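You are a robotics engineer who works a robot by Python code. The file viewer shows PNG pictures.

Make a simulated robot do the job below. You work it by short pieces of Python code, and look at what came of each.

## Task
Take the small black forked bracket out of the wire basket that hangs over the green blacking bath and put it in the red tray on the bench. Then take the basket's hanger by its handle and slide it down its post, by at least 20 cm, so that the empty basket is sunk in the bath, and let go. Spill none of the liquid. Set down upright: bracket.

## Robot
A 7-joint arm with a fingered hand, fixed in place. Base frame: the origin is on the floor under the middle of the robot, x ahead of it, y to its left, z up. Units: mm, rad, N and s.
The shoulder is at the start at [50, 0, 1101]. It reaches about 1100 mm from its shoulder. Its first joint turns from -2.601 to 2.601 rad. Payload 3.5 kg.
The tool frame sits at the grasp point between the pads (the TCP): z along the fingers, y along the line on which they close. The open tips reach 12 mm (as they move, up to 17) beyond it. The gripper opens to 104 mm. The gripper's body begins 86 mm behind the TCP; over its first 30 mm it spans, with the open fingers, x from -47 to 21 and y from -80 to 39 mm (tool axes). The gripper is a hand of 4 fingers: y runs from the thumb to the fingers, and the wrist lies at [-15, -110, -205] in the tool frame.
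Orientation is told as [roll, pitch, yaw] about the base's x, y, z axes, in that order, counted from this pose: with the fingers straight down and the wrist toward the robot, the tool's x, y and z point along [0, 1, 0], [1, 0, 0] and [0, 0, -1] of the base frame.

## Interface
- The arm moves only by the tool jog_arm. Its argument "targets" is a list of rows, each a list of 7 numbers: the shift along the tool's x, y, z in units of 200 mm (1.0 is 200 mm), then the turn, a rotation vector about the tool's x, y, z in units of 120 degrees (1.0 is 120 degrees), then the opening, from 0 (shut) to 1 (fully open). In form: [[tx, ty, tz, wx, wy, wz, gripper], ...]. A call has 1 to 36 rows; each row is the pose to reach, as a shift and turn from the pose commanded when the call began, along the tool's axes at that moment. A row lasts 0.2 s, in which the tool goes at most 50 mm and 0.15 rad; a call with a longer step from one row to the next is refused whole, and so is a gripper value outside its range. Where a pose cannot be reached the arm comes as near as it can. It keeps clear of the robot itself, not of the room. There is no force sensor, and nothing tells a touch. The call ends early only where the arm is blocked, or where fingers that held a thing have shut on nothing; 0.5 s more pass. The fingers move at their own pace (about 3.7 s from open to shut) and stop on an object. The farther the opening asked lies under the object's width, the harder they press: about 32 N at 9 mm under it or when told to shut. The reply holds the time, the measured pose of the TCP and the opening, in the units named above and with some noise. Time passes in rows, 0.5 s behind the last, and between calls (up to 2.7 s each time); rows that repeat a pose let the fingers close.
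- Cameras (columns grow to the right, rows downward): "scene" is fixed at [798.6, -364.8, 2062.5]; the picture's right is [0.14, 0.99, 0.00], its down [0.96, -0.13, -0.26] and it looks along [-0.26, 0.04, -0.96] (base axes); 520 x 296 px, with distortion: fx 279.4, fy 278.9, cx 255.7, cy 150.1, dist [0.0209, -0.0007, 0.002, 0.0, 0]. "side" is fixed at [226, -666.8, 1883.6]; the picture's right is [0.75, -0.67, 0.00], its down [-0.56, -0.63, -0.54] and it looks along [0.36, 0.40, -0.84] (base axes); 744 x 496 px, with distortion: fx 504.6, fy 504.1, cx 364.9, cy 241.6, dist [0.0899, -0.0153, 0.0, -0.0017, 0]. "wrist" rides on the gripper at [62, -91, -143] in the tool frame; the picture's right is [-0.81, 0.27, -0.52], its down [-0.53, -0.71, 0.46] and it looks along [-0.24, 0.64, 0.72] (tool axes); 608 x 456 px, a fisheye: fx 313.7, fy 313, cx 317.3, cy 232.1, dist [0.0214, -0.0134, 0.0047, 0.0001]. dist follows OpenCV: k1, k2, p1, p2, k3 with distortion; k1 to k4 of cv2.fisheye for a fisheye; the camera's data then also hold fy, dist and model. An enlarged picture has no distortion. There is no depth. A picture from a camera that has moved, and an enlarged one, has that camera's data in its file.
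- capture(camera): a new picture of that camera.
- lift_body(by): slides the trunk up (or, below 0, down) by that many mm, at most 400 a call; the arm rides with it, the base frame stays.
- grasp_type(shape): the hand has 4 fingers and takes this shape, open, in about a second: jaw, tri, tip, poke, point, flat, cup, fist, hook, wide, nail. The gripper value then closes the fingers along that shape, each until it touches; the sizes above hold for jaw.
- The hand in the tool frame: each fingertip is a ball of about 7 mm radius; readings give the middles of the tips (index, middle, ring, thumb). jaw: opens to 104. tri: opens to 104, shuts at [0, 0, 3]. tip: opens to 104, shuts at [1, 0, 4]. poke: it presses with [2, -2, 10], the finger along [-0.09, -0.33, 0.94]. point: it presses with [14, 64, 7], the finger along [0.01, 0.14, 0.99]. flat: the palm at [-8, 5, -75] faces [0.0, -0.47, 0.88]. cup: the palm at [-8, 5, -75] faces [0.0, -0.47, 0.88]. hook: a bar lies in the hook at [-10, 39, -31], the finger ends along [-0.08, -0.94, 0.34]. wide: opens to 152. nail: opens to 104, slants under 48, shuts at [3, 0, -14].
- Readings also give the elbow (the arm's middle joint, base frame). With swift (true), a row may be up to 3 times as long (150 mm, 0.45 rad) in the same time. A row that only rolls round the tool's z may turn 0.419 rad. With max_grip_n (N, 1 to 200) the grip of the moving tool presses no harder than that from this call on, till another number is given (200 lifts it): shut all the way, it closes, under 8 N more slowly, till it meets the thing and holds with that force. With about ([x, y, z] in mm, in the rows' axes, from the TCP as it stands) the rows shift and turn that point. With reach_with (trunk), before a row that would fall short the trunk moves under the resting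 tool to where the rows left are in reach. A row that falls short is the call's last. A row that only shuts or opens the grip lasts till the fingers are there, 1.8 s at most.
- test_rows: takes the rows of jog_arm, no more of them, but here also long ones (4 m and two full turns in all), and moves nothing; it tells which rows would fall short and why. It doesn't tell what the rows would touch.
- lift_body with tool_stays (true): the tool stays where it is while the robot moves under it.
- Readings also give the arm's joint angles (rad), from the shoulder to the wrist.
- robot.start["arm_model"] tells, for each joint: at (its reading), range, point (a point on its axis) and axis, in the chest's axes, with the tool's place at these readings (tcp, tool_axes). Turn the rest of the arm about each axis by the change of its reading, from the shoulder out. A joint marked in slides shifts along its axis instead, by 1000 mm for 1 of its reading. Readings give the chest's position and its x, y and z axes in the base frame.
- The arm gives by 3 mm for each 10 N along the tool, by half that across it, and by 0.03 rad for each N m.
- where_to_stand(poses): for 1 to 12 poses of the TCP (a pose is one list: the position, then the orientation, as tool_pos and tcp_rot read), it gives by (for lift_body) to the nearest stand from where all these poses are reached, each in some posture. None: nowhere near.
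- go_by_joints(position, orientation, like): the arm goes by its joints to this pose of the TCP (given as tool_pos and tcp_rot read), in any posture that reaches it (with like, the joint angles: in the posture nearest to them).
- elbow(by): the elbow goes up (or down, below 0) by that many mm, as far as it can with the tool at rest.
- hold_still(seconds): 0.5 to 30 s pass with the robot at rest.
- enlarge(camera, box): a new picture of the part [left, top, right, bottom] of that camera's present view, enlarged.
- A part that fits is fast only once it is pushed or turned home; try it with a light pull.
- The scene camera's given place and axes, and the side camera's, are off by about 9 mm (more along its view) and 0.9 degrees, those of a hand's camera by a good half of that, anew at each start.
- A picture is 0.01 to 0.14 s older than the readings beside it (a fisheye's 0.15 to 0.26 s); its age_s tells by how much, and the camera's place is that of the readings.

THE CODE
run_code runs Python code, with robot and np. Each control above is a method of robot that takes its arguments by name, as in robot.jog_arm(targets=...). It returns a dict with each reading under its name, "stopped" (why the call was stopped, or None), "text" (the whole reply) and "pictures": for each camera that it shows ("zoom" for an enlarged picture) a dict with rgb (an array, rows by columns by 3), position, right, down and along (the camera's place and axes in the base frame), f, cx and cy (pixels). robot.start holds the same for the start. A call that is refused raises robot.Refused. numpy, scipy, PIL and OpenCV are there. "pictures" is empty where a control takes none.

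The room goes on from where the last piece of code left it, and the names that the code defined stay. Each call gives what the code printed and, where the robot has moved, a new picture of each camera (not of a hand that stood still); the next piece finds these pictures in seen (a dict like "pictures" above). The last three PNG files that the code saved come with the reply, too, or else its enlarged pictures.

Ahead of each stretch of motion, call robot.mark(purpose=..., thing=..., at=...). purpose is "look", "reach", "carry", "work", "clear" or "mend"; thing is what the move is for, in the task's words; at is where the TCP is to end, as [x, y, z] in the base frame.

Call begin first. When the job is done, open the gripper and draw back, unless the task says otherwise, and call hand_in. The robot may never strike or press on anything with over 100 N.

Request:
begin()

```text
The code runs in /workdir/runs/start0.
clock: 0.0
tool_pos: [760.2, -193.4, 1346.3]
tcp_rot: [0.0, 0.001, -0.001]
gripper_width: 103.9
shape: jaw
fingertips: [[5.7, 57.7, 2.3], [-10.9, 59.2, 3.5], [-28.3, 58.9, -0.1], [0.3, -59.1, 2.1]]
joint angles: [0.335, 2.189, 0.171, 0.208, 0.199, -1.569, -0.272]
elbow: [574.5, -182.5, 1495.0]
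trunk travel left (down, up): [-586.0, 124.0]
chest position: [-0.3, 0.9, 1102.0]
chest axes: [[1.0, -0.0002, 0.0003], [0.0002, 1.0, -0.0001], [-0.0003, 0.0001, 1.0]]
at 0 s; pictures: scene, wrist, side
```

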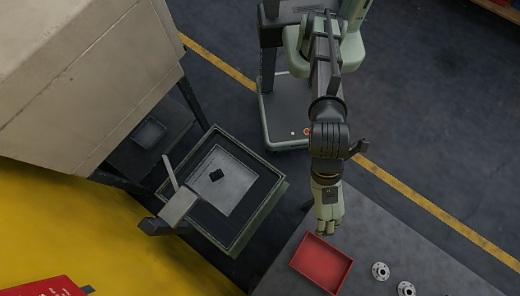

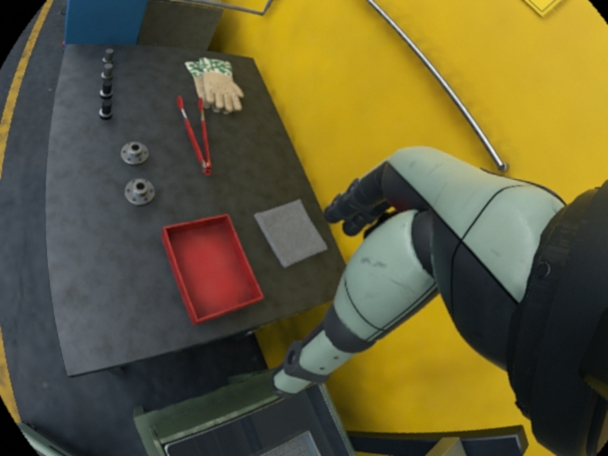

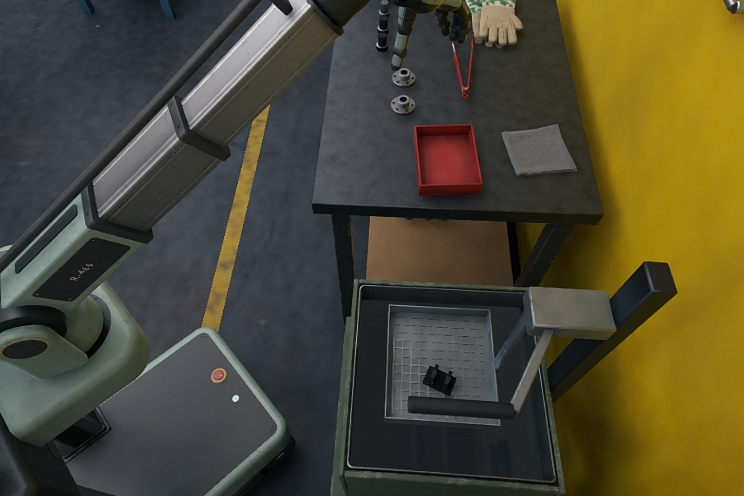

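```python
print(robot.start.keys())
print(robot.start['arm_model'])
for k,v in robot.start['pictures'].items():
    print(k,{a:b for a,b in v.items() if a!='rgb'})
from PIL import Image
z1=robot.enlarge(camera='side',box=[380,330,500,420]); 
print(z1['text'])
print({a:b for a,b in z1['pictures']['zoom'].items() if a!='rgb'}, z1['pictures']['zoom']['rgb'].shape)
z2=robot.enlarge(camera='side',box=[330,240,690,496])
z3=robot.enlarge(camera='scene',box=[125,115,305,265])
```

```text
dict_keys(['stopped', 'text', 'clock', 'tool_pos', 'tcp_rot', 'gripper_width', 'shape', 'fingertips', 'joint angles', 'elbow', 'trunk travel left (down, up)', 'chest position', 'chest axes', 'pictures', 'arm_model'])
{'at': [0.33563, 2.18812, 0.17069, 0.20717, 0.19949, -1.56975, -0.27157], 'range': [[-2.56563, 2.56563], [0.66323, 2.40855], [0.0, 0.24435], [0.0, 0.24435], [-2.86234, 2.86234], [-2.00713, 2.00713], [-3.00197, 3.00197]], 'point': [[50.2, -0.1, -129.4], [50.3, -0.1, 0.6], [397.4, -121.2, 261.4], [572.3, -182.2, 392.9], [572.3, -182.2, 392.9], [649.3, -209.0, 450.7], [688.4, -209.0, 398.8]], 'axis': [[-0.0003, 0.0001, -1.0], [-0.3293, -0.9442, 0.0], [0.7701, -0.2686, 0.5786], [0.7701, -0.2686, 0.5786], [0.7701, -0.2686, 0.5786], [-0.2146, -0.9633, -0.1616], [0.6016, 0.0, -0.7988]], 'slides': [False, False, True, True, False, False, False], 'tcp': [759.7, -194.0, 245.5], 'tool_axes': [[0.0003, 1.0, 0.0002], [1.0, -0.0003, -0.0003], [-0.0003, 0.0002, -1.0]]}
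scene {'position': array([ 798.6, -364.8, 2062.5]), 'right': array([0.1358, 0.9907, 0.    ]), 'down': array([ 0.956 , -0.131 , -0.2626]), 'along': array([-0.2602,  0.0357, -0.9649]), 'f': 279.4, 'cx': 255.7, 'cy': 150.1, 'fy': 278.9, 'dist': array([ 0.0209, -0.0007,  0.002 ,  0.    ,  0.    ]), 'model': 'radial', 'age_s': 0.047}
wrist {'position': array([ 668. , -132.5, 1490. ]), 'right': array([ 0.2753, -0.8101,  0.5176]), 'down': array([-0.7132, -0.5331, -0.4552]), 'along': array([ 0.6446, -0.2438, -0.7245]), 'f': 313.7, 'cx': 317.3, 'cy': 232.1, 'fy': 313.0, 'dist': array([ 0.0214, -0.0134,  0.0047,  0.0001]), 'model': 'fisheye', 'age_s': 0.25}
side {'position': array([ 226. , -666.8, 1883.6]), 'right': array([ 0.7456, -0.6664,  0.    ]), 'down': array([-0.5616, -0.6284, -0.5383]), 'along': array([ 0.3587,  0.4014, -0.8428]), 'f': 504.6, 'cx': 364.9, 'cy': 241.6, 'fy': 504.1, 'dist': array([ 0.0899, -0.0153,  0.    , -0.0017,  0.    ]), 'model': 'radial', 'age_s': 0.076}
5.63 times; it has an f, cx and cy of its own
{'position': array([ 226. , -666.8, 1883.6]), 'right': array([ 0.7456, -0.6664,  0.    ]), 'down': array([-0.5616, -0.6284, -0.5383]), 'along': array([ 0.3587,  0.4014, -0.8428]), 'f': 2839.8, 'cx': -47.7, 'cy': -494.0, 'age_s': 0.076} (500, 744, 3)
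at 0 s; pictures: 002_zoom.png, 003_zoom.png, 004_zoom.png
```

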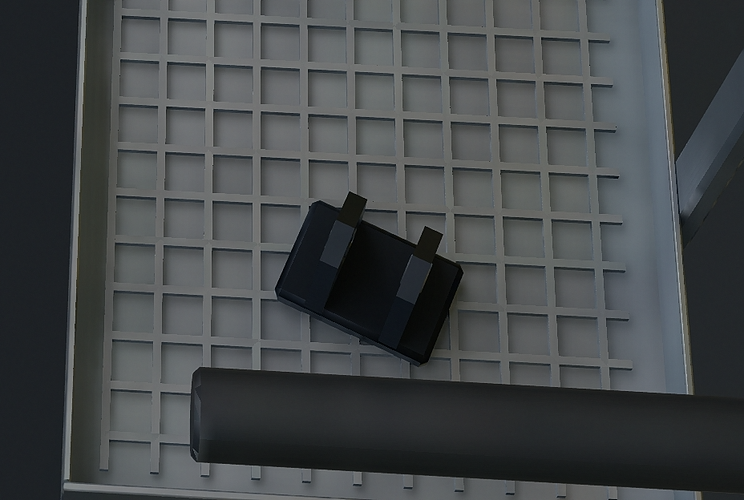

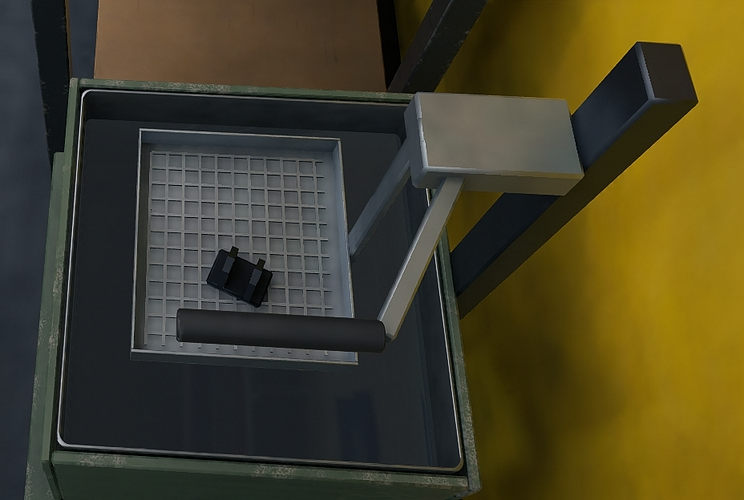

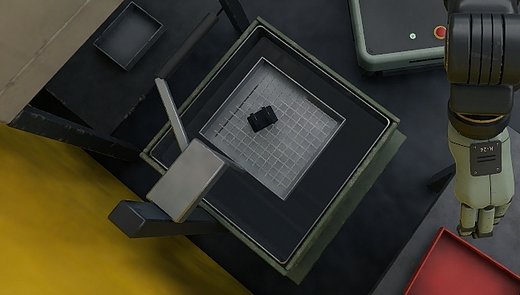

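```python
import cv2
Z={}
def zoom(name,cam,box,scale=1,gamma=None,save=True):
    r=robot.enlarge(camera=cam,box=box)
    p=r['pictures']['zoom']; Z[name]=p
    im=p['rgb'].astype(float)
    if gamma: im=255*(im/255)**gamma
    im=Image.fromarray(im.clip(0,255).astype(np.uint8))
    if scale!=1: im=im.resize((im.width*scale,im.height*scale),Image.BICUBIC)
    if save: im.save(name+'.png')
    p['scale']=scale
    print(name,p['rgb'].shape,p['f'],p['cx'],p['cy'])
    return p
Z['s1']=z1['pictures']['zoom'];Z['s2']=z2['pictures']['zoom'];Z['c1']=z3['pictures']['zoom']
zoom('c2','scene',[175,140,265,220],2,0.6)
zoom('c3','scene',[130,135,215,245],2,0.6)
zoom('c4','scene',[197,163,237,188],2,0.6)
```

```text
c2 (295, 520, 3) 1031.1 391.5 37.5
c3 (295, 520, 3) 751.6 482.7 40.7
c4 (295, 520, 3) 3299.5 716.4 -152.1
at 0 s; pictures: c2.png, c3.png, c4.png
```

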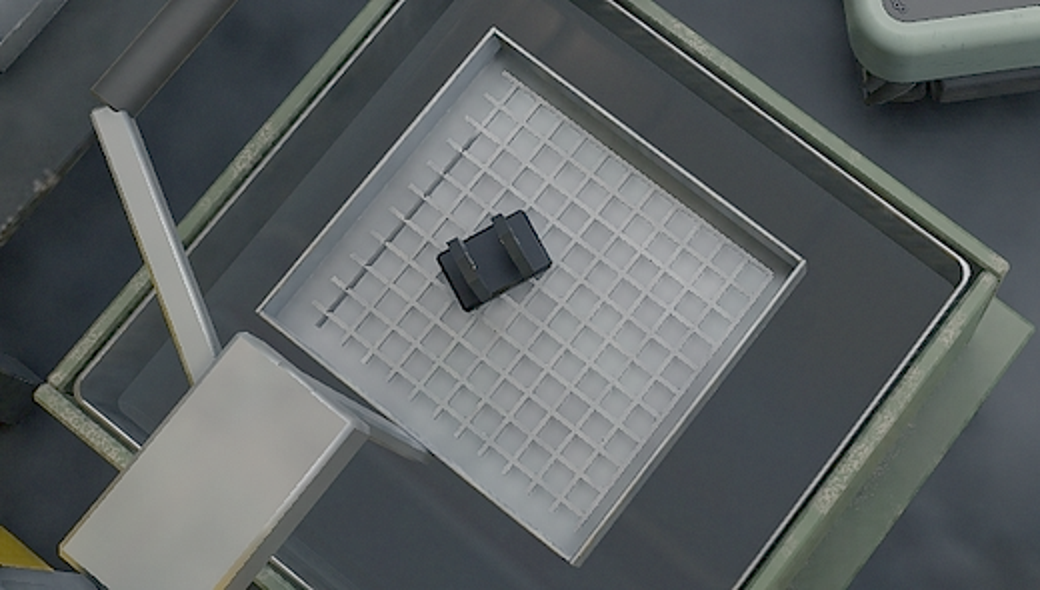

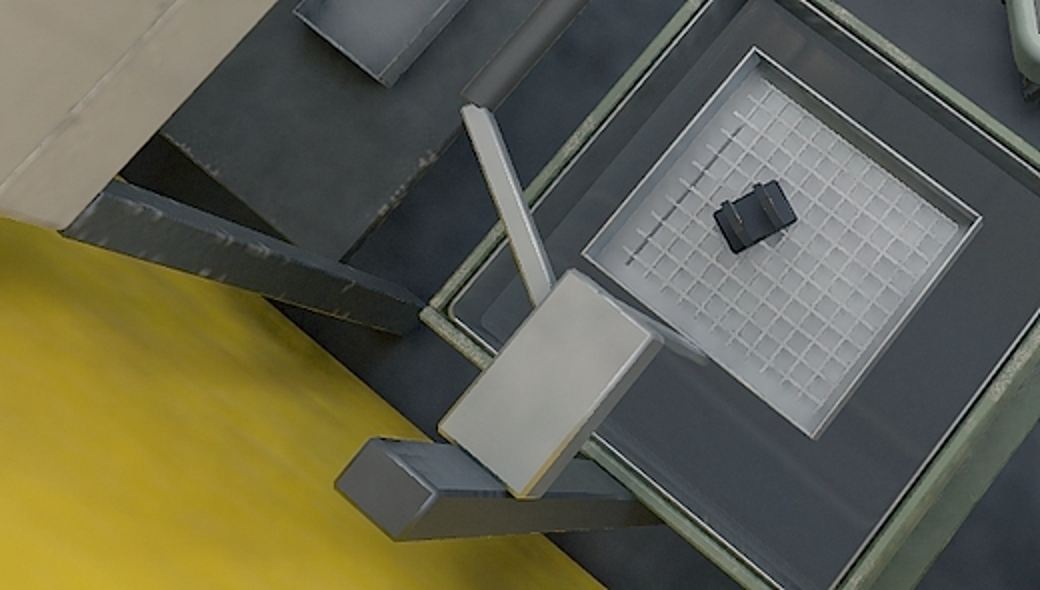

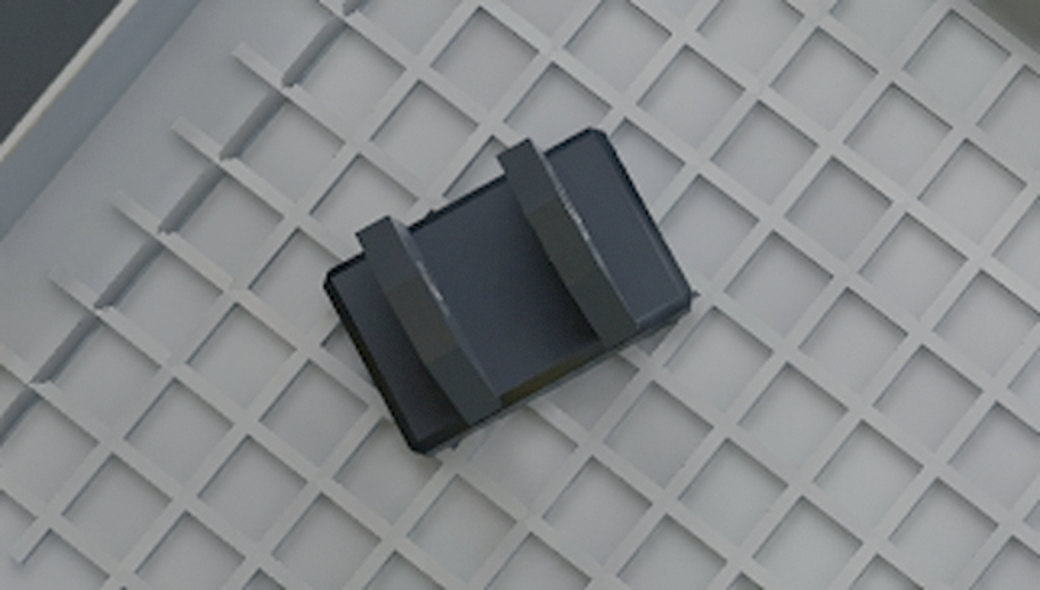

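```python
zoom('c5','scene',[150,115,215,170],2,0.5)
zoom('s3','side',[415,358,465,400],1,0.45)
zoom('s4','side',[395,330,565,430],1,0.6)
```

```text
c5 (295, 520, 3) 1497.6 651.4 188.4
s3 (500, 744, 3) 6080.5 -526.6 -1393.5
s4 (500, 744, 3) 2241.2 -132.8 -357.5
at 0 s; pictures: c5.png, s3.png, s4.png
```

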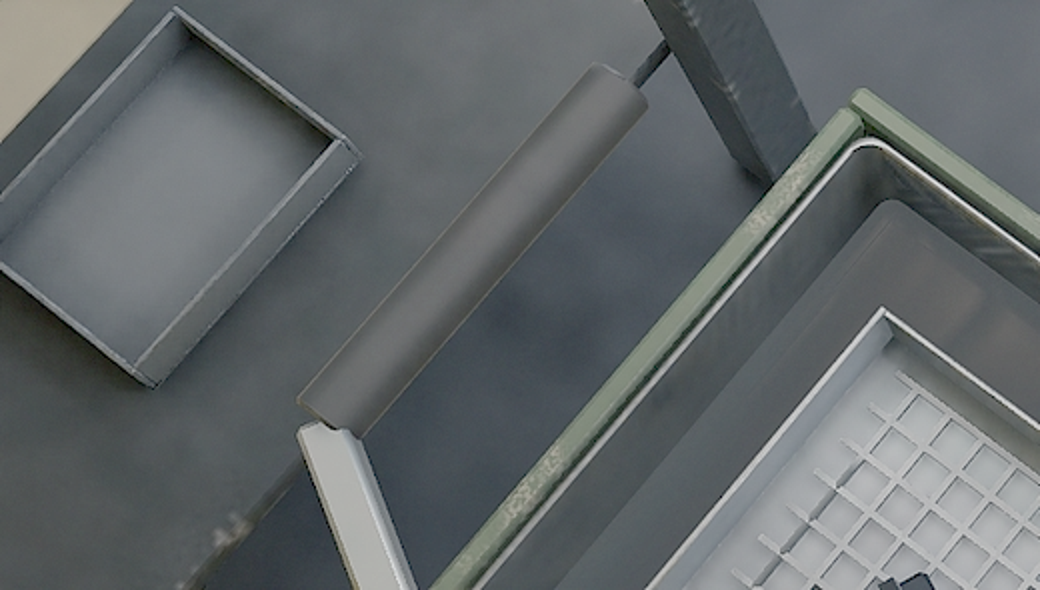

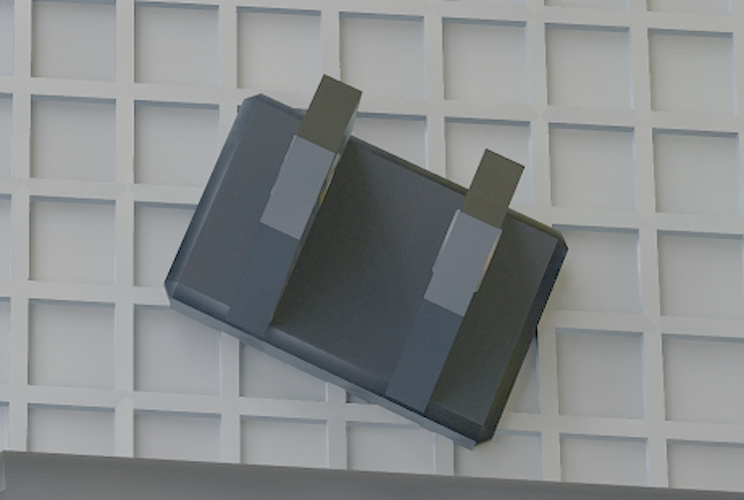

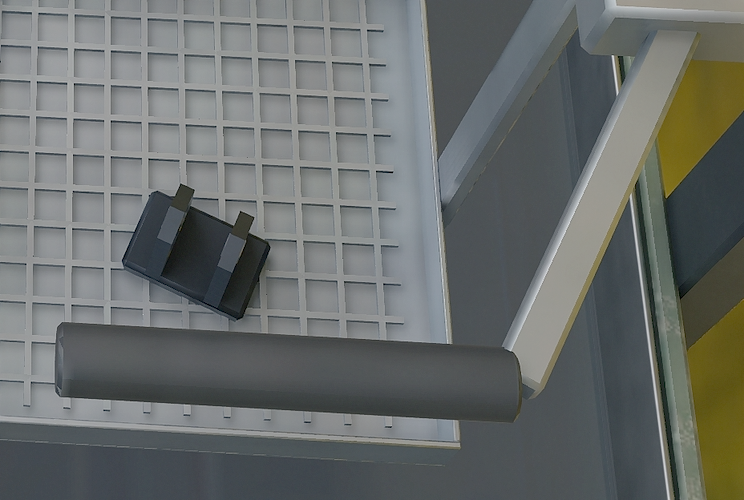

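```python
zoom('c6','scene',[275,220,375,296],2,0.7)
zoom('s5','side',[385,110,515,210],1,0.7)
zoom('w1','wrist',[140,195,290,335],1,0.8)
```

```text
c6 (295, 520, 3) 1093.8 -9.7 -272.0
s5 (500, 744, 3) 2535.1 -53.1 658.0
w1 (608, 608, 3) 1069.0 701.4 170.8
at 0 s; pictures: c6.png, s5.png, w1.png
```

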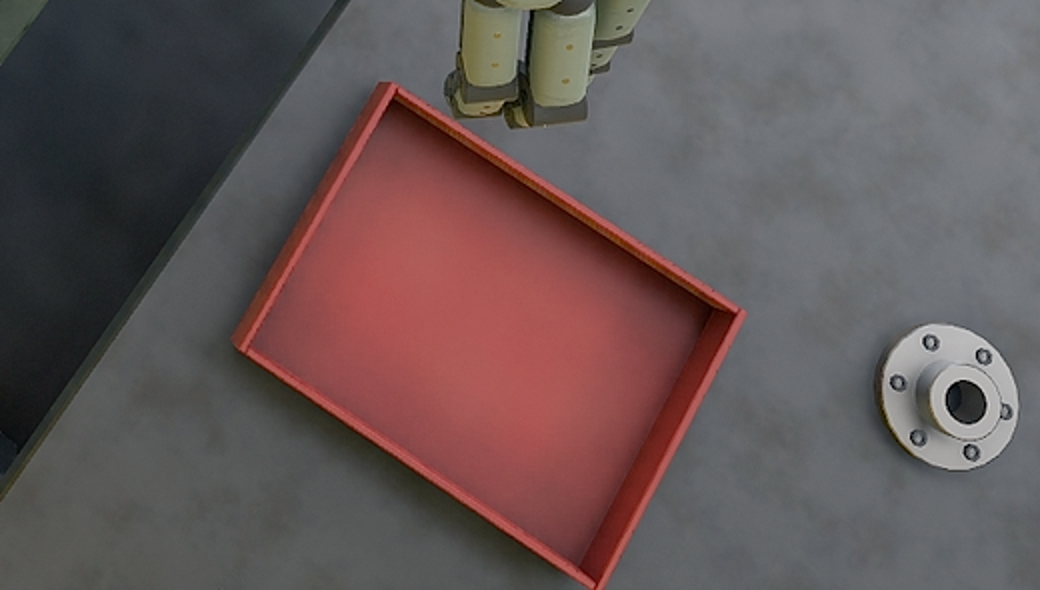

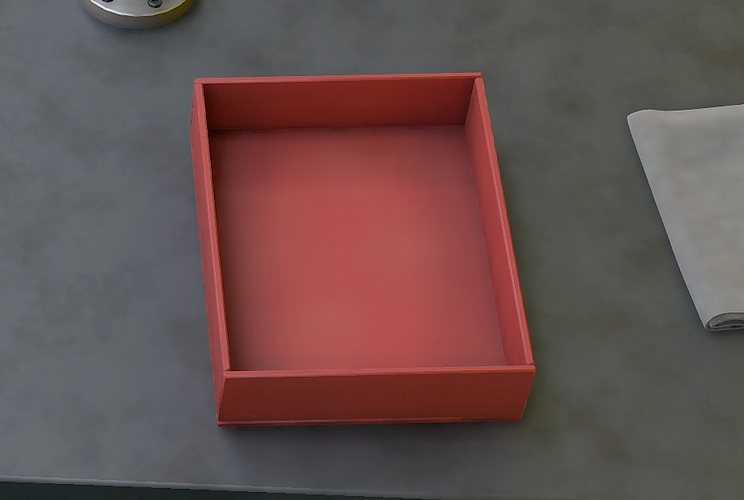

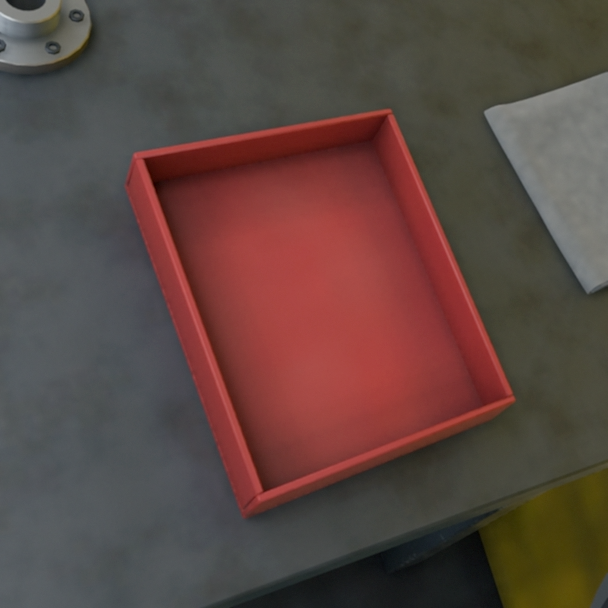

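```python
from scipy.spatial.transform import Rotation as Rot
from scipy.optimize import least_squares
np.set_printoptions(precision=3,suppress=True,linewidth=160)
def ray(name,u,v):
    p=Z[name]; s=p.get('scale',1)
    u=(u+0.5)/s-0.5; v=(v+0.5)/s-0.5
    d=np.array(p['right'])*(u-p['cx'])/p['f']+np.array(p['down'])*(v-p['cy'])/p['f']+np.array(p['along'])
    return np.array(p['position'],float), d/np.linalg.norm(d)
def tri_rays(rs):
    A=np.zeros((3,3));b=np.zeros(3)
    for o,d in rs:
        M=np.eye(3)-np.outer(d,d);A+=M;b+=M@o
    X=np.linalg.solve(A,b)
    return X,[round(float(np.linalg.norm(np.cross(X-o,d))),1) for o,d in rs]
def tri(*obs): return tri_rays([ray(*o) for o in obs])
P={
'trayTL':[('s5',195,79),('w1',135,154),('c6',746,312)],
'trayTR':[('s5',482,73),('w1',390,110),('c6',600,592)],
'trayBR':[('s5',535,368),('w1',514,400),('c6',240,348)],
'trayBL':[('s5',225,374),('w1',252,503),('c6',388,83)],
'baskTL':[('s2',139,129),('c2',805,262)],
'baskTR':[('s2',340,138),('c2',574,563)],
'baskBR':[('s2',357,364),('c2',257,312)],
'baskBL':[('s2',131,350),('c2',494,28)],
'hfree':[('s4',59,360),('c5',622,83)],
'hroot':[('s4',517,384),('c5',328,420)],
'carTL':[('s2',416,93),('c3',661,336)],
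'carTR':[('s2',567,99),('c3',523,496)],
'carBR':[('s2',583,175),('c3',440,428)],
'carBL':[('s2',425,170),('c3',571,270)],
'postTL':[('s2',638,42),('c3',438,493)],
'postTR':[('s2',681,45),('c3',397,540)],
'postBR':[('s2',697,101),('c3',335,486)],
'postBL':[('s2',651,98),('c3',374,439)],
'earL':[('s3',299,187),('c4',555,233)],
'earR':[('s3',463,262),('c4',418,319)],
'brTL':[('s3',252,96),('c4',692,298)],
'brTR':[('s3',566,237),('c4',418,449)],
'brBR':[('s3',484,440),('c4',326,275)],
'brBL':[('s3',167,288),('c4',599,128)],
'bathTL':[('s2',71,79),('c2',1009,264)],
}
for k,o in P.items(): print(k,*tri(*o))
print({a:b for a,b in Z['w1'].items() if a!='rgb'})
```

```text
trayTL [971.333 -17.551 915.974] [8.3, 7.5, 7.7]
trayTR [1085.132 -115.57   916.76 ] [10.3, 7.4, 8.7]
trayBR [ 953.575 -267.064  918.924] [9.9, 7.5, 8.4]
trayBL [ 839.61  -169.518  917.612] [9.2, 9.0, 5.7]
baskTL [ 590.557 -329.037  849.073] [7.0, 7.0]
baskTR [ 746.34  -486.437  856.054] [9.8, 9.8]
baskBR [ 575.863 -657.687  846.536] [9.7, 9.7]
baskBL [ 419.017 -499.231  842.893] [7.7, 7.7]
hfree [ 409.141 -550.985 1105.067] [6.7, 6.7]
hroot [ 516.22  -657.807 1110.527] [9.7, 9.7]
carTL [ 685.877 -547.367 1129.224] [10.0, 10.0]
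carTR [ 769.322 -635.386 1137.077] [10.1, 10.1]
carBR [ 722.625 -682.958 1135.074] [9.8, 9.8]
carBL [ 636.794 -597.721 1129.331] [8.1, 8.1]
postTL [ 765.332 -647.16  1249.141] [9.4, 9.4]
postTR [ 785.967 -669.333 1249.391] [9.5, 9.5]
postBR [ 754.218 -701.105 1248.301] [9.6, 9.6]
postBL [ 732.762 -679.043 1248.405] [8.7, 8.7]
earL [ 554.447 -503.742  844.593] [7.8, 7.8]
earR [ 566.721 -531.287  842.232] [8.1, 8.1]
brTL [ 566.552 -482.448  823.155] [8.9, 8.9]
brTR [ 588.583 -537.072  825.253] [9.4, 9.4]
brBR [ 552.579 -551.587  822.476] [9.4, 9.4]
brBL [ 531.048 -496.602  821.584] [8.7, 8.7]
bathTL [ 598.057 -200.701  781.706] [7.9, 7.9]
{'position': array([ 668. , -132.5, 1490. ]), 'right': array([ 0.275, -0.81 ,  0.518]), 'down': array([-0.713, -0.533, -0.455]), 'along': array([ 0.645, -0.244, -0.725]), 'f': 1069.0, 'cx': 701.4, 'cy': 170.8, 'age_s': 0.25, 'scale': 1}
at 0 s; pictures: none, as the robot has not moved
```

```python
zoom('s6','side',[375,0,495,80],2,0.55)
zoom('w2','wrist',[250,320,350,420],1,0.7)
zoom('w3','wrist',[310,160,410,260],1,0.55)
```

```text
s6 (500, 744, 3) 3171.7 -63.7 1497.5
w2 (608, 608, 3) 1508.7 400.9 -435.0
w3 (608, 608, 3) 1826.7 43.1 439.7
at 0 s; pictures: s6.png, w2.png, w3.png
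```

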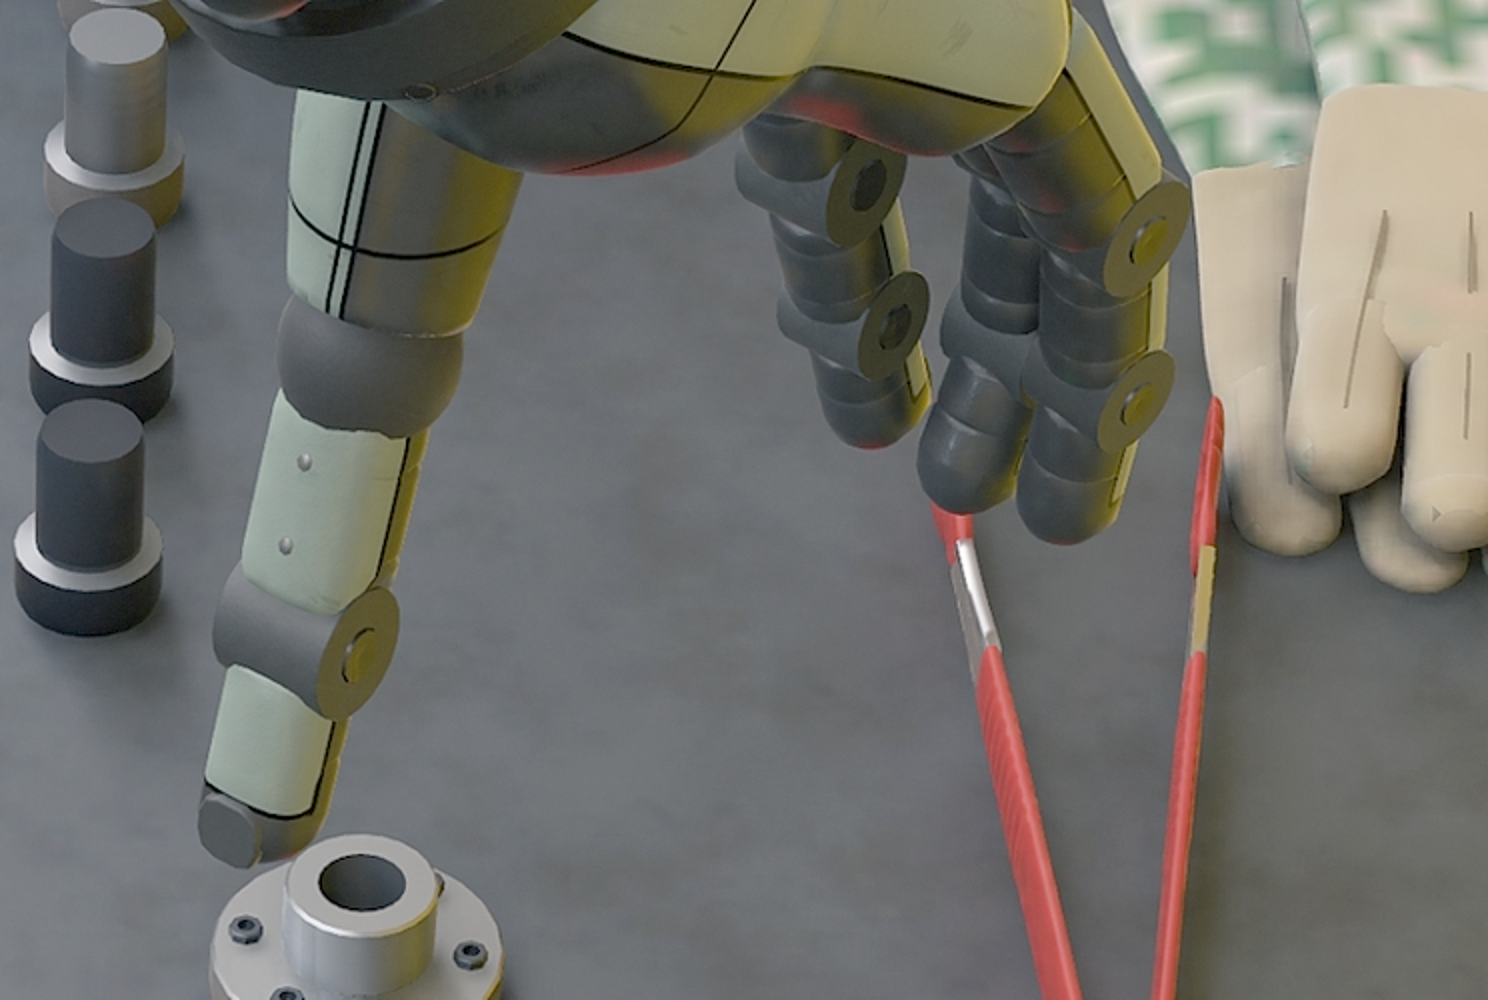

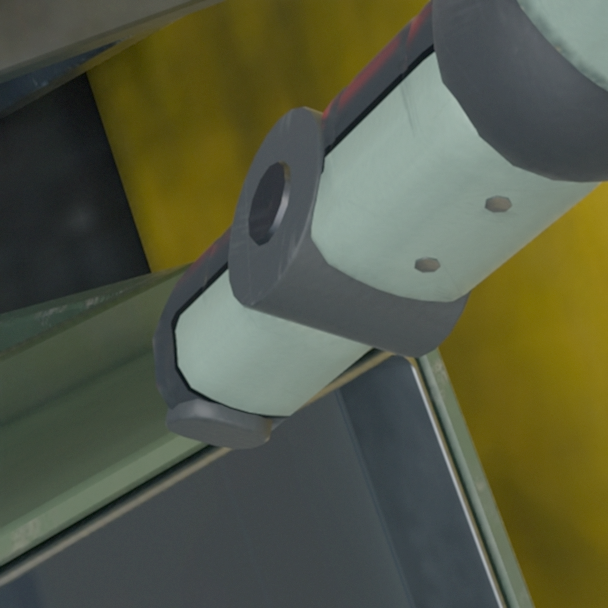

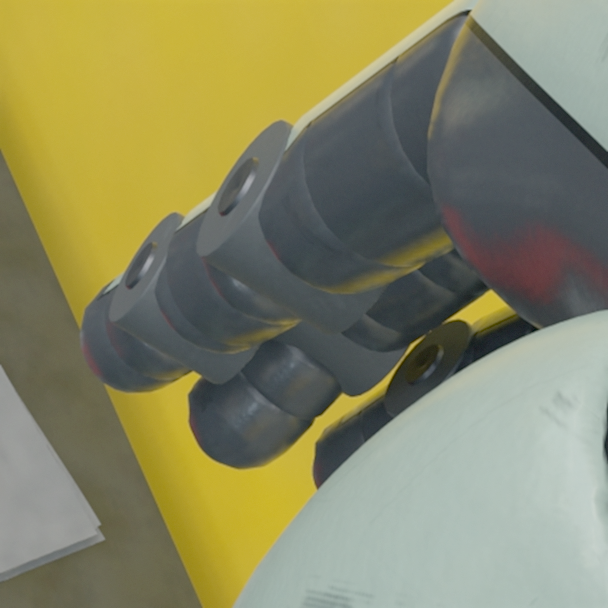

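```python
zoom('w4','wrist',[110,330,360,456],2,0.6)
zoom('s7','side',[300,190,620,330],2,0.6)
zoom('c7','scene',[235,150,445,296],2,0.6)
```

```text
w4 (608, 608, 3) 534.1 519.8 -64.4
s7 (500, 744, 3) 1191.4 152.7 206.8
c7 (295, 520, 3) 568.2 90.2 0.5
at 0 s; pictures: w4.png, s7.png, c7.png
```

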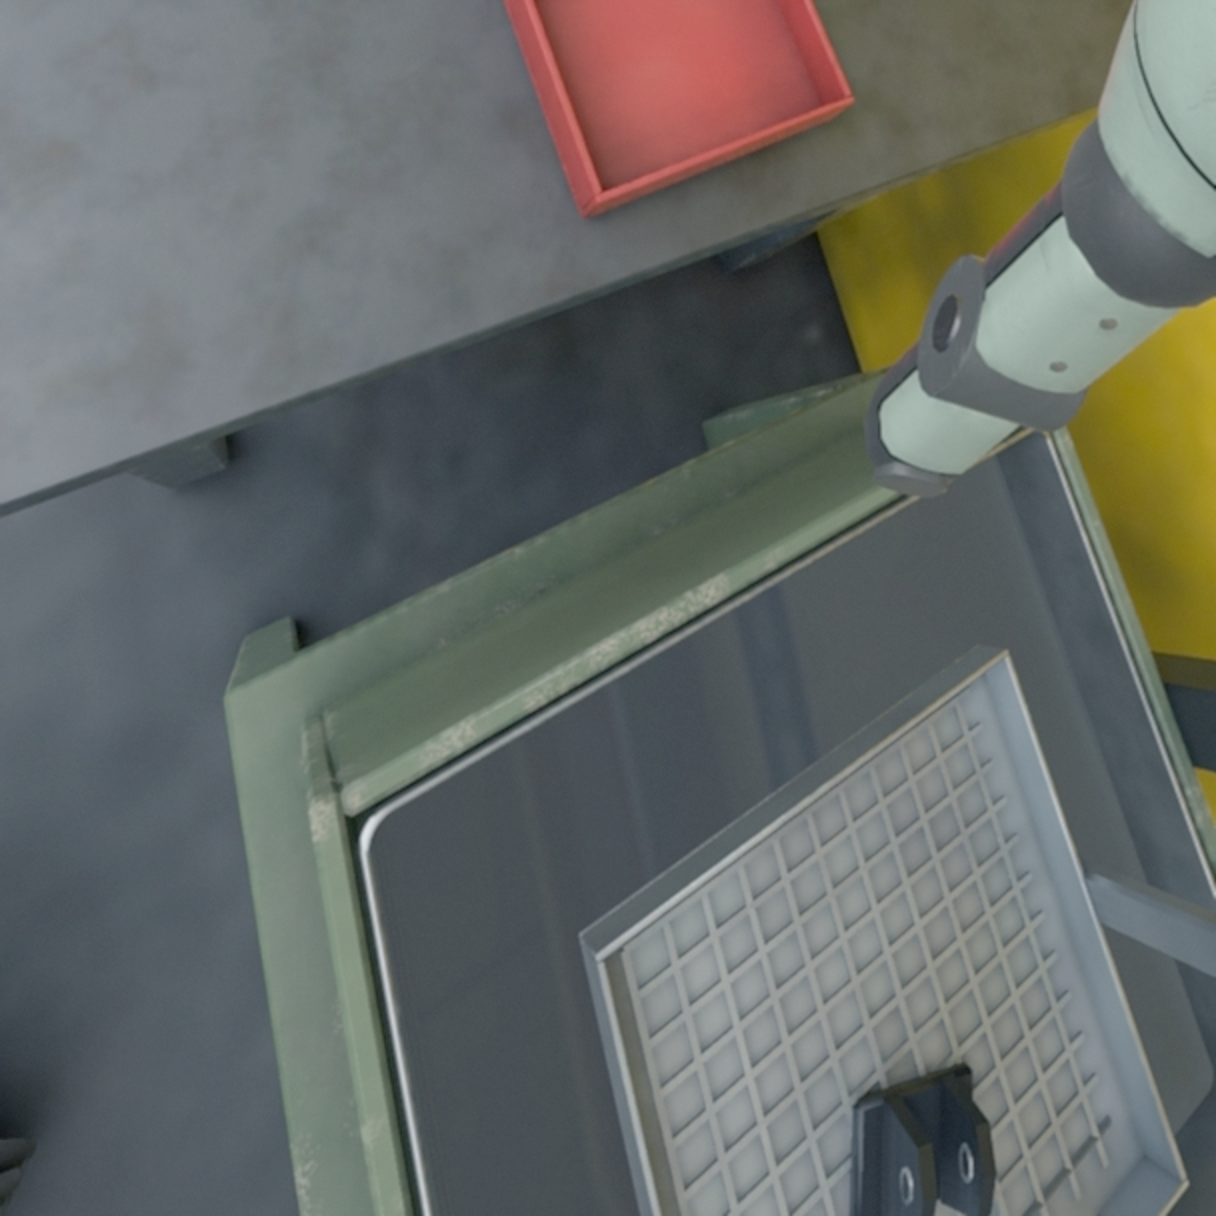

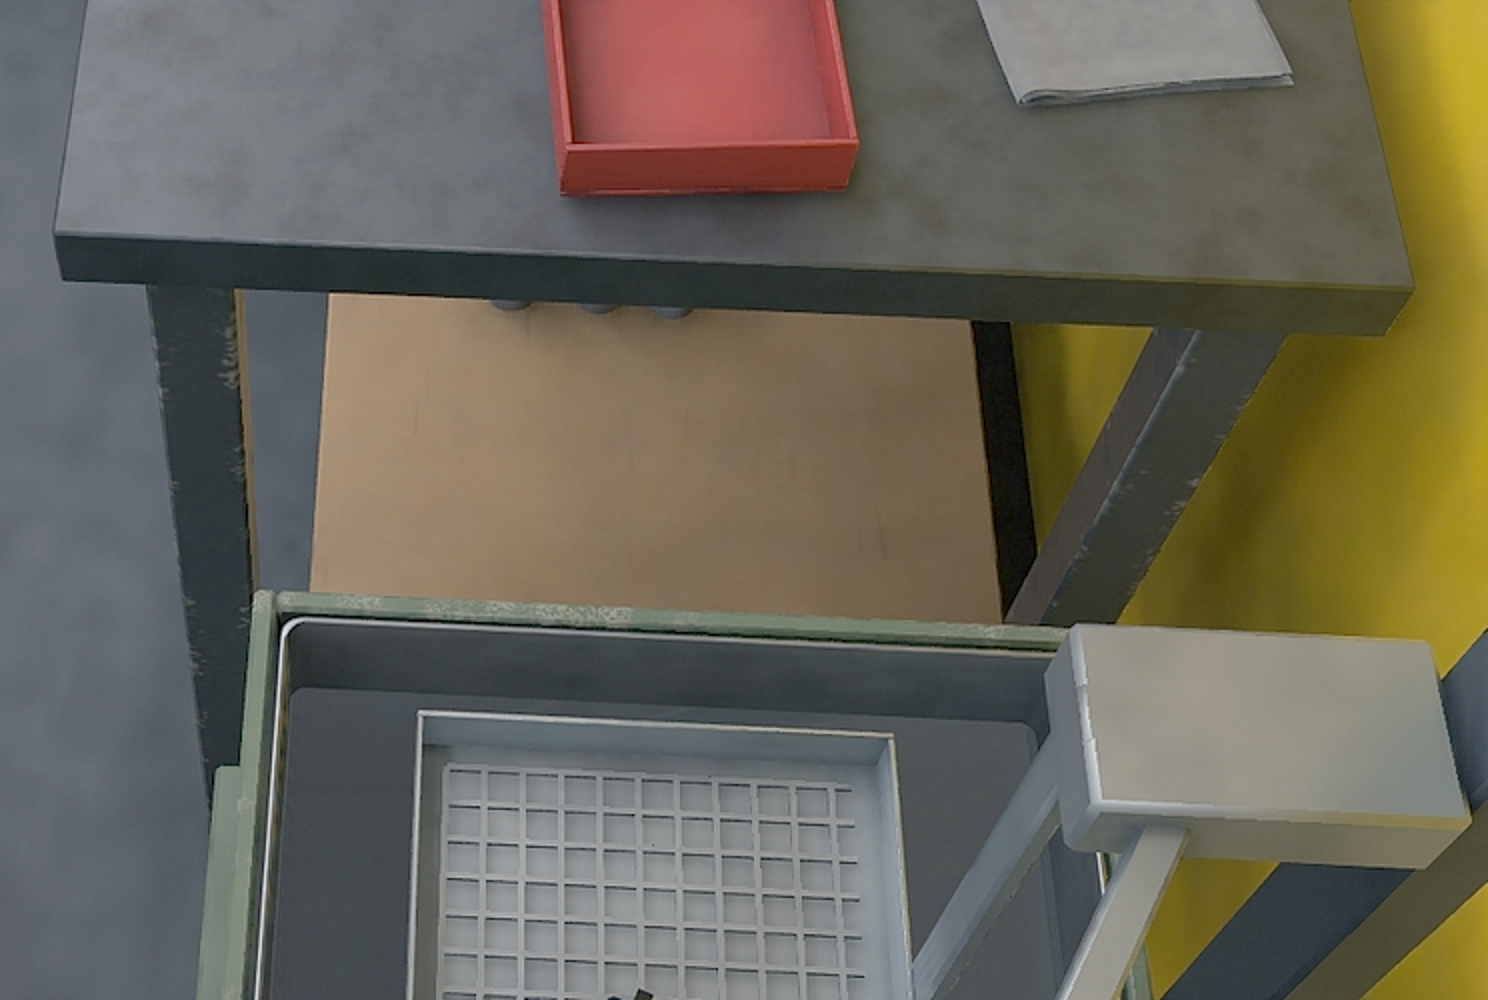

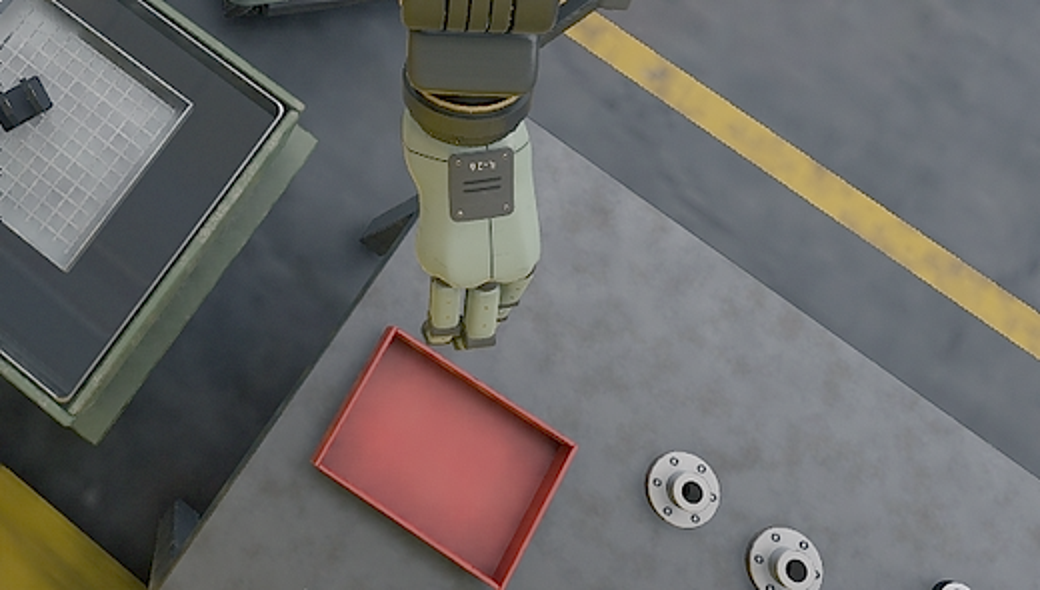

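```python
def camof(name): return {'s':'side','c':'scene','w':'wrist'}[name[0]]
R0=np.array([[0,1,0],[1,0,0],[0,0,-1.]]).T
def toolR(rpy): return Rot.from_euler('xyz',rpy).as_matrix()@R0
def rpy_of(R): return Rot.from_matrix(R@R0.T).as_euler('xyz')
def tips_world(r): return np.array(r['tool_pos'])+np.array(r['fingertips'])@toolR(r['tcp_rot']).T
CAL={c:np.zeros(6) for c in ['side','scene','wrist']}
def campose(name,cal=None):
    p=Z[name]; e=(cal or CAL)[camof(name)]
    C=np.array([p['right'],p['down'],p['along']]).T
    U,_,Vt=np.linalg.svd(C); C=U@Vt
    return np.array(p['position'])+C@e[:3], C@Rot.from_rotvec(e[3:]).as_matrix()
def proj(name,X,cal=None,pose=None):
    p=Z[name]; o,C=pose or campose(name,cal); s=p.get('scale',1)
    q=(np.asarray(X)-o)@C
    uv=np.stack([p['cx']+p['f']*q[...,0]/q[...,2],p['cy']+p['f']*q[...,1]/q[...,2]],-1)
    return (uv+0.5)*s-0.5
def ray(name,u,v):
    p=Z[name]; s=p.get('scale',1); o,C=campose(name)
    u=(u+0.5)/s-0.5; v=(v+0.5)/s-0.5
    d=C@np.array([(u-p['cx'])/p['f'],(v-p['cy'])/p['f'],1])
    return o,d/np.linalg.norm(d)
def onz(name,u,v,z):
    o,d=ray(name,u,v); return o+d*(z-o[2])/d[2]
P['baskTL']+= [('w4',597,953),('s7',419,711)]
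P['baskTR']+= [('w4',1006,651),('s7',894,734)]
P['baskBR']+= [('w4',1189,1184)]
P['fl1']=[('c7',692,492)]
P['fl2']=[('c7',796,570),('s6',362,882)]
P['clothBL']=[('w3',104,539),('s7',1294,86)]
del P['fl1']; del P['clothBL']
P['clothTL']=[('w1',485,112),('s5',628,117)]
tw=tips_world(robot.start)
KN=[('s6',868,402,tw[0]),('s6',965,466,tw[1]),('s6',1063,497,tw[2]),('s6',266,812,tw[3]),
    ('w3',135,338,tw[0]),('w3',245,412,tw[1]),('w2',222,362,tw[3])]
for n,u,v,X in KN: print(n,u,v,proj(n,X))
H=[['trayTL','trayTR','trayBR','trayBL'],['baskTL','baskTR','baskBR','baskBL'],['hfree','hroot'],['postTL','postTR','postBR','postBL']]
def bundle(extra=None,verbose=True):
    global CAL,XW
    keys=list(P); cams=list(CAL)
    X0=np.array([tri(*P[k])[0] for k in keys])
    x0=np.concatenate([np.concatenate([CAL[c] for c in cams]),X0.ravel()])
    names=set(o[0] for k in keys for o in P[k])|set(k[0] for k in KN)
    def res(x):
        cal={c:x[6*i:6*i+6] for i,c in enumerate(cams)}; X=dict(zip(keys,x[18:].reshape(-1,3)))
        poses={n:campose(n,cal) for n in names}
        r=[]
        for c in cams:
            k=0.55 if c=='wrist' else 1
            r+=list(cal[c][:3]/(np.array([5,5,9])*k))+list(cal[c][3:]/(0.0095*k))
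        for k in keys:
            for n,u,v in P[k]:
                fs=Z[n]['f']*Z[n].get('scale',1); dist=np.linalg.norm(X0[keys.index(k)]-poses[n][0])
                sg=max(1.5,fs*0.7/dist)
                r+=list((proj(n,X[k],pose=poses[n])-[u,v])/sg)
        for n,u,v,Xk in KN:
            fs=Z[n]['f']*Z[n].get('scale',1); dist=np.linalg.norm(Xk-poses[n][0])
            r+=list((proj(n,Xk,pose=poses[n])-[u,v])/(fs*1.2/dist))
        for h in H:
            z=np.array([X[k][2] for k in h]); r+=list((z-z.mean())/0.7)
        if extra: r+=extra(X,cal)
        return np.array(r)
    s=least_squares(res,x0,x_scale=np.concatenate([np.tile([1,1,1,.001,.001,.001],3),np.ones(X0.size)]),loss='soft_l1',f_scale=2)
    CAL={c:s.x[6*i:6*i+6] for i,c in enumerate(cams)}; XW=dict(zip(keys,s.x[18:].reshape(-1,3)))
    cov=np.linalg.inv(s.jac.T@s.jac); sd=np.sqrt(np.diag(cov))
    print('cost',s.cost,len(s.fun)-len(s.x)); 
    for c in cams: print(c,CAL[c][:3],np.degrees(CAL[c][3:]))
    if verbose:
        for i,k in enumerate(keys): print(k,XW[k].round(1),sd[18+3*i:21+3*i].round(1),tri(*P[k])[1])
bundle()
for n,u,v,X in KN: print(n,u,v,proj(n,X))
```

```text
s6 868 402 [774.47  464.176]
s6 965 466 [870.225 525.091]
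s6 1063 497 [967.564 564.367]
s6 266 812 [173.062 861.659]
w3 135 338 [131.394 346.895]
w3 245 412 [238.058 418.039]
w2 222 362 [216.979 363.622]
cost 30.825636309359254 73
side [-3.397  2.746 12.198] [ 0.002 -0.539  0.122]
scene [-0.692  0.427 -0.037] [ 0.476 -0.413 -0.024]
wrist [ 0.279 -0.48  -1.199] [-0.162 -0.214  0.124]
trayTL [959.5 -18.5 918.5] [2.9 2.4 4.9] [0.6, 0.7, 0.3]
trayTR [1072.2 -115.4  918.7] [3.6 2.1 4.9] [0.6, 0.2, 0.8]
trayBR [ 943.2 -265.7  918.8] [2.8 1.6 4.8] [0.3, 0.4, 0.2]
trayBL [ 829.7 -169.3  918.6] [2.1 1.7 4.8] [1.6, 2.6, 2.5]
baskTL [ 578.6 -331.   861.8] [2.2 2.1 4.9] [0.9, 0.4, 0.8, 0.4]
baskTR [ 732.7 -485.3  862.2] [2.4 2.7 5. ] [0.5, 0.8, 0.5, 0.7]
baskBR [ 564.4 -654.1  862. ] [2.8 4.1 5.1] [0.6, 0.2, 0.4]
baskBL [ 409.7 -499.2  862.1] [3.3 3.3 5. ] [0.3, 0.3]
hfree [ 401.3 -550.2 1118.2] [2.9 3.1 3.4] [0.4, 0.4]
hroot [ 506.9 -655.  1118.5] [2.6 3.6 3.4] [0.9, 0.9]
carTL [ 674.5 -545.4 1131.1] [2.2 2.8 3.7] [1.6, 1.6]
carTR [ 758.3 -632.5 1137.3] [2.5 3.2 3.6] [0.6, 0.6]
carBR [ 711.9 -679.7 1136.9] [2.5 3.6 3.6] [0.1, 0.1]
carBL [ 626.2 -595.8 1133.5] [2.3 3.1 3.6] [0.6, 0.6]
postTL [ 755.5 -644.7 1247.2] [2.5 3.1 2.7] [0.1, 0.1]
postTR [ 776.3 -666.7 1247.1] [2.6 3.3 2.7] [0.1, 0.1]
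postBR [ 744.6 -698.1 1247.1] [2.6 3.5 2.7] [0.2, 0.2]
postBL [ 723.2 -676.5 1247.2] [2.5 3.4 2.7] [0.8, 0.8]
earL [ 542.6 -502.9  859. ] [2.6 3.1 5.3] [0.8, 0.8]
earR [ 554.7 -529.9  856.5] [2.6 3.2 5.3] [0.8, 0.8]
brTL [ 554.3 -482.   837.4] [2.6 3.  5.5] [0.2, 0.2]
brTR [ 576.1 -535.6  839.1] [2.6 3.3 5.4] [0.3, 0.3]
brBR [ 540.7 -549.9  837.7] [2.7 3.4 5.5] [0.3, 0.3]
brBL [ 519.4 -496.   837.3] [2.7 3.1 5.5] [0.1, 0.1]
bathTL [ 584.3 -204.   794.2] [2.5 2.4 7. ] [0.6, 0.6]
fl2 [1092.6  159.1  908.1] [4.4 4.2 6.4] [0.0, 0.0]
clothTL [1139.4 -168.8  881.3] [4.9 2.3 6.1] [0.5, 0.5]
s6 868 402 [868.464 401.633]
s6 965 466 [966.263 462.597]
s6 1063 497 [1065.927  501.242]
s6 266 812 [259.704 805.849]
w3 135 338 [135.228 346.047]
w3 245 412 [241.601 416.479]
w2 222 362 [223.29 356.56]
at 0 s; pictures: none, as the robot has not moved
```

```python
BC=np.mean([XW[k] for k in H[1]],0)
av=(XW['baskTR']-XW['baskTL']+XW['baskBR']-XW['baskBL']);av[2]=0;av/=np.linalg.norm(av); bv=np.cross([0,0,1],av)
def ab(X): return np.array([(X-BC)@av,(X-BC)@bv,X[2]]).round(1)
print(BC,np.degrees(np.arctan2(av[1],av[0])))
for k in XW: print(k,ab(XW[k]))
print('furnace leg',ab(onz('c3',402,333,0)),ab(onz('c5',772,180,0)))
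for z in (700,800,900,1000): print('furn corner',ab(onz('c3',65,232,z)))
from scipy.spatial.transform import Slerp
from scipy.interpolate import CubicSpline, PchipInterpolator
CMD={'p':np.array([760.,-193.5,1346.5]),'R':toolR([0,0,0]),'g':1.0}
def rows_from(poses):
    rows=[]
    for p,R,g in poses:
        t=CMD['R'].T@(np.asarray(p)-CMD['p'])/200
        w=Rot.from_matrix(CMD['R'].T@R).as_rotvec()/np.radians(120)
        rows.append([float(x) for x in (*t,*w,np.clip(g,0,1))])
    return rows
def steps(poses):
    ps=[CMD['p']]+[q[0] for q in poses]; Rs=[CMD['R']]+[q[1] for q in poses]
    return np.array([np.linalg.norm(np.array(b)-a) for a,b in zip(ps,ps[1:])]),np.array([Rot.from_matrix(a.T@b).magnitude() for a,b in zip(Rs,Rs[1:])])
def go(poses,**kw):
    global last
    last=robot.jog_arm(targets=rows_from(poses),**kw)
    print(last['text'])
    if last['stopped'] is None:
        CMD.update(p=np.array(poses[-1][0],float),R=poses[-1][1],g=poses[-1][2])
    else: print('STOPPED',last['stopped'])
    return last
def bez(ctrl,s):
    c=[np.array(x,float) for x in ctrl]
    while len(c)>1: c=[a*(1-s)+b*s for a,b in zip(c,c[1:])]
    return c[0]
def ease(n,ramp=0.3):
    t=(np.arange(n)+0.5)/n; v=np.minimum(1,np.minimum(t,1-t)/ramp); v=np.sin(v*np.pi/2)
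    return np.cumsum(v)/v.sum()
def path(ctrl,R1,g1,n,rot=(0,1),gr=(0,1),ramp=0.3):
    ctrl=[CMD['p']]+list(ctrl); ss=np.linspace(0,1,400); pts=np.array([bez(ctrl,s) for s in ss])
    L=np.r_[0,np.cumsum(np.linalg.norm(np.diff(pts,axis=0),axis=1))]; L/=L[-1]
    sl=Slerp([0,1],Rot.from_matrix([CMD['R'],R1])); out=[]
    for e in ease(n,ramp):
        fr=np.clip((e-rot[0])/(rot[1]-rot[0]),0,1); fg=np.clip((e-gr[0])/(gr[1]-gr[0]),0,1)
        if rot!=(0,1): fr=0.5*fr+0.5*fr*fr*(3-2*fr)
        out.append((bez(ctrl,np.interp(e,L,ss)),sl(fr).as_matrix(),CMD['g']+(g1-CMD['g'])*fg))
    return out
d=XW['brTR']-XW['brTL']+XW['brBR']-XW['brBL']; yawB=np.arctan2(d[1],d[0]); print('yaw',np.degrees(yawB))
pl=path([[600,-400,1200],[548,-516,1040],[548,-516,925]],toolR([0,0,yawB]),0.68,18,rot=(0,0.85))
print(steps(pl))
for q in pl: print(ab(q[0]),np.degrees(rpy_of(q[1])).round(0))
print(robot.test_rows(targets=rows_from(pl))['text'])
for ps in ([548,-516,848,0,0,yawB],[951,-142,900,0,0,-0.7],[951,-142,900,0,0,yawB],[454,-602,1118,0,0,-2.35],[454,-602,880,0,0,-2.35],[454,-602,1118,0,0,0.785],[454,-602,880,0,0,0.785]):
    print(ps,robot.where_to_stand(poses=[[float(x) for x in ps]])['text'])
```

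```text
[ 571.34  -492.373  862.039] -45.03830244000074
trayTL [-61.  609.6 918.5]
trayTR [ 87.2 620.8 918.7]
trayBR [102.4 423.3 918.8]
trayBL [-46.  411.1 918.6]
baskTL [-109.1  119.2  861.8]
baskTR [109.  119.1 862.2]
baskBR [ 109.5 -119.1  862. ]
baskBL [-109.4 -119.2  862.1]
hfree [ -79.2 -161.2 1118.2]
hroot [  69.5 -160.5 1118.5]
carTL [ 110.4   35.5 1131.1]
carTR [ 231.3   33.2 1137.3]
carBR [ 231.9  -33.  1136.9]
carBL [ 111.9  -34.3 1133.5]
postTL [ 237.9   22.7 1247.2]
postTR [ 268.1   21.8 1247.1]
postBR [ 268.   -22.8 1247.1]
postBL [ 237.6  -22.7 1247.2]
earL [-12.9 -27.8 859. ]
earR [ 14.8 -38.3 856.5]
brTL [-19.4  -4.7 837.4]
brTR [ 34.  -27.1 839.1]
brBR [ 19.1 -62.3 837.7]
brBL [-34.2 -39.3 837.3]
bathTL [-194.9  213.   794.2]
fl2 [-92.6 829.2 908.1]
clothTL [172.5 630.5 881.3]
furnace leg [ 367.7 -508.9    0. ] [-265.3 -511.8    0. ]
furn corner [ 387.8 -561.6  700. ]
furn corner [ 364.6 -502.   800. ]
furn corner [ 341.3 -442.3  900. ]
furn corner [ 318.1 -382.7 1000. ]
yaw -68.10463445111075
(array([ 6.099, 17.782, 27.972, 35.811, 40.641, 42.074, 42.074, 42.073, 42.073, 42.071, 42.07 , 42.066, 42.061, 40.619, 35.784, 27.951, 17.774,  6.098]), array([0.007, 0.025, 0.047, 0.072, 0.096, 0.111, 0.119, 0.123, 0.123, 0.119, 0.11 , 0.098, 0.081, 0.057, 0.   , 0.   , 0.   , 0.   ]))
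[ -77.5  339.4 1343.5] [ 0.  0. -0.]
[ -75.5  324.1 1334.7] [ 0.  0. -2.]
[ -72.2  300.3 1320.4] [ 0.  0. -5.]
[ -67.8  270.1 1301.6] [ 0.  0. -9.]
[ -62.5  236.6 1279.3] [  0.   0. -14.]
[ -56.8  202.6 1255.1] [  0.   0. -21.]
[ -50.7  169.6 1229.7] [  0.   0. -27.]
[ -44.4  137.7 1203.1] [  0.   0. -34.]
[ -37.9  107.  1175. ] [  0.   0. -42.]
[ -31.2   77.8 1145.5] [  0.   0. -48.]
[ -24.5   50.4 1114.2] [  0.   0. -55.]
[ -17.9   25.4 1081.1] [  0.   0. -60.]
[ -11.6    3.2 1045.9] [  0.   0. -65.]
[  -6.1  -14.5 1009.8] [  0.   0. -68.]
[ -2.3 -26.1 976.1] [  0.   0. -68.]
[ -0.4 -31.6 948.8] [  0.   0. -68.]
[  0.2 -33.1 931.1] [  0.   0. -68.]
[  0.2 -33.2 925. ] [  0.   0. -68.]
every row is in reach
fingertips at the last pose, as now bent (base frame): [[574.0, -568.0, 922.0], [559.0, -575.0, 921.0], [543.0, -581.0, 925.0], [525.0, -462.0, 923.0]]
[548, -516, 848, 0, 0, np.float64(-1.1886501070390438)] by: 0.0
[951, -142, 900, 0, 0, -0.7] by: 0.0
[951, -142, 900, 0, 0, np.float64(-1.1886501070390438)] by: None
[454, -602, 1118, 0, 0, -2.35] by: 100.0
[454, -602, 880, 0, 0, -2.35] by: 0.0
[454, -602, 1118, 0, 0, 0.785] by: 100.0
[454, -602, 880, 0, 0, 0.785] by: 0.0
at 0 s; pictures: scene, wrist, side
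```

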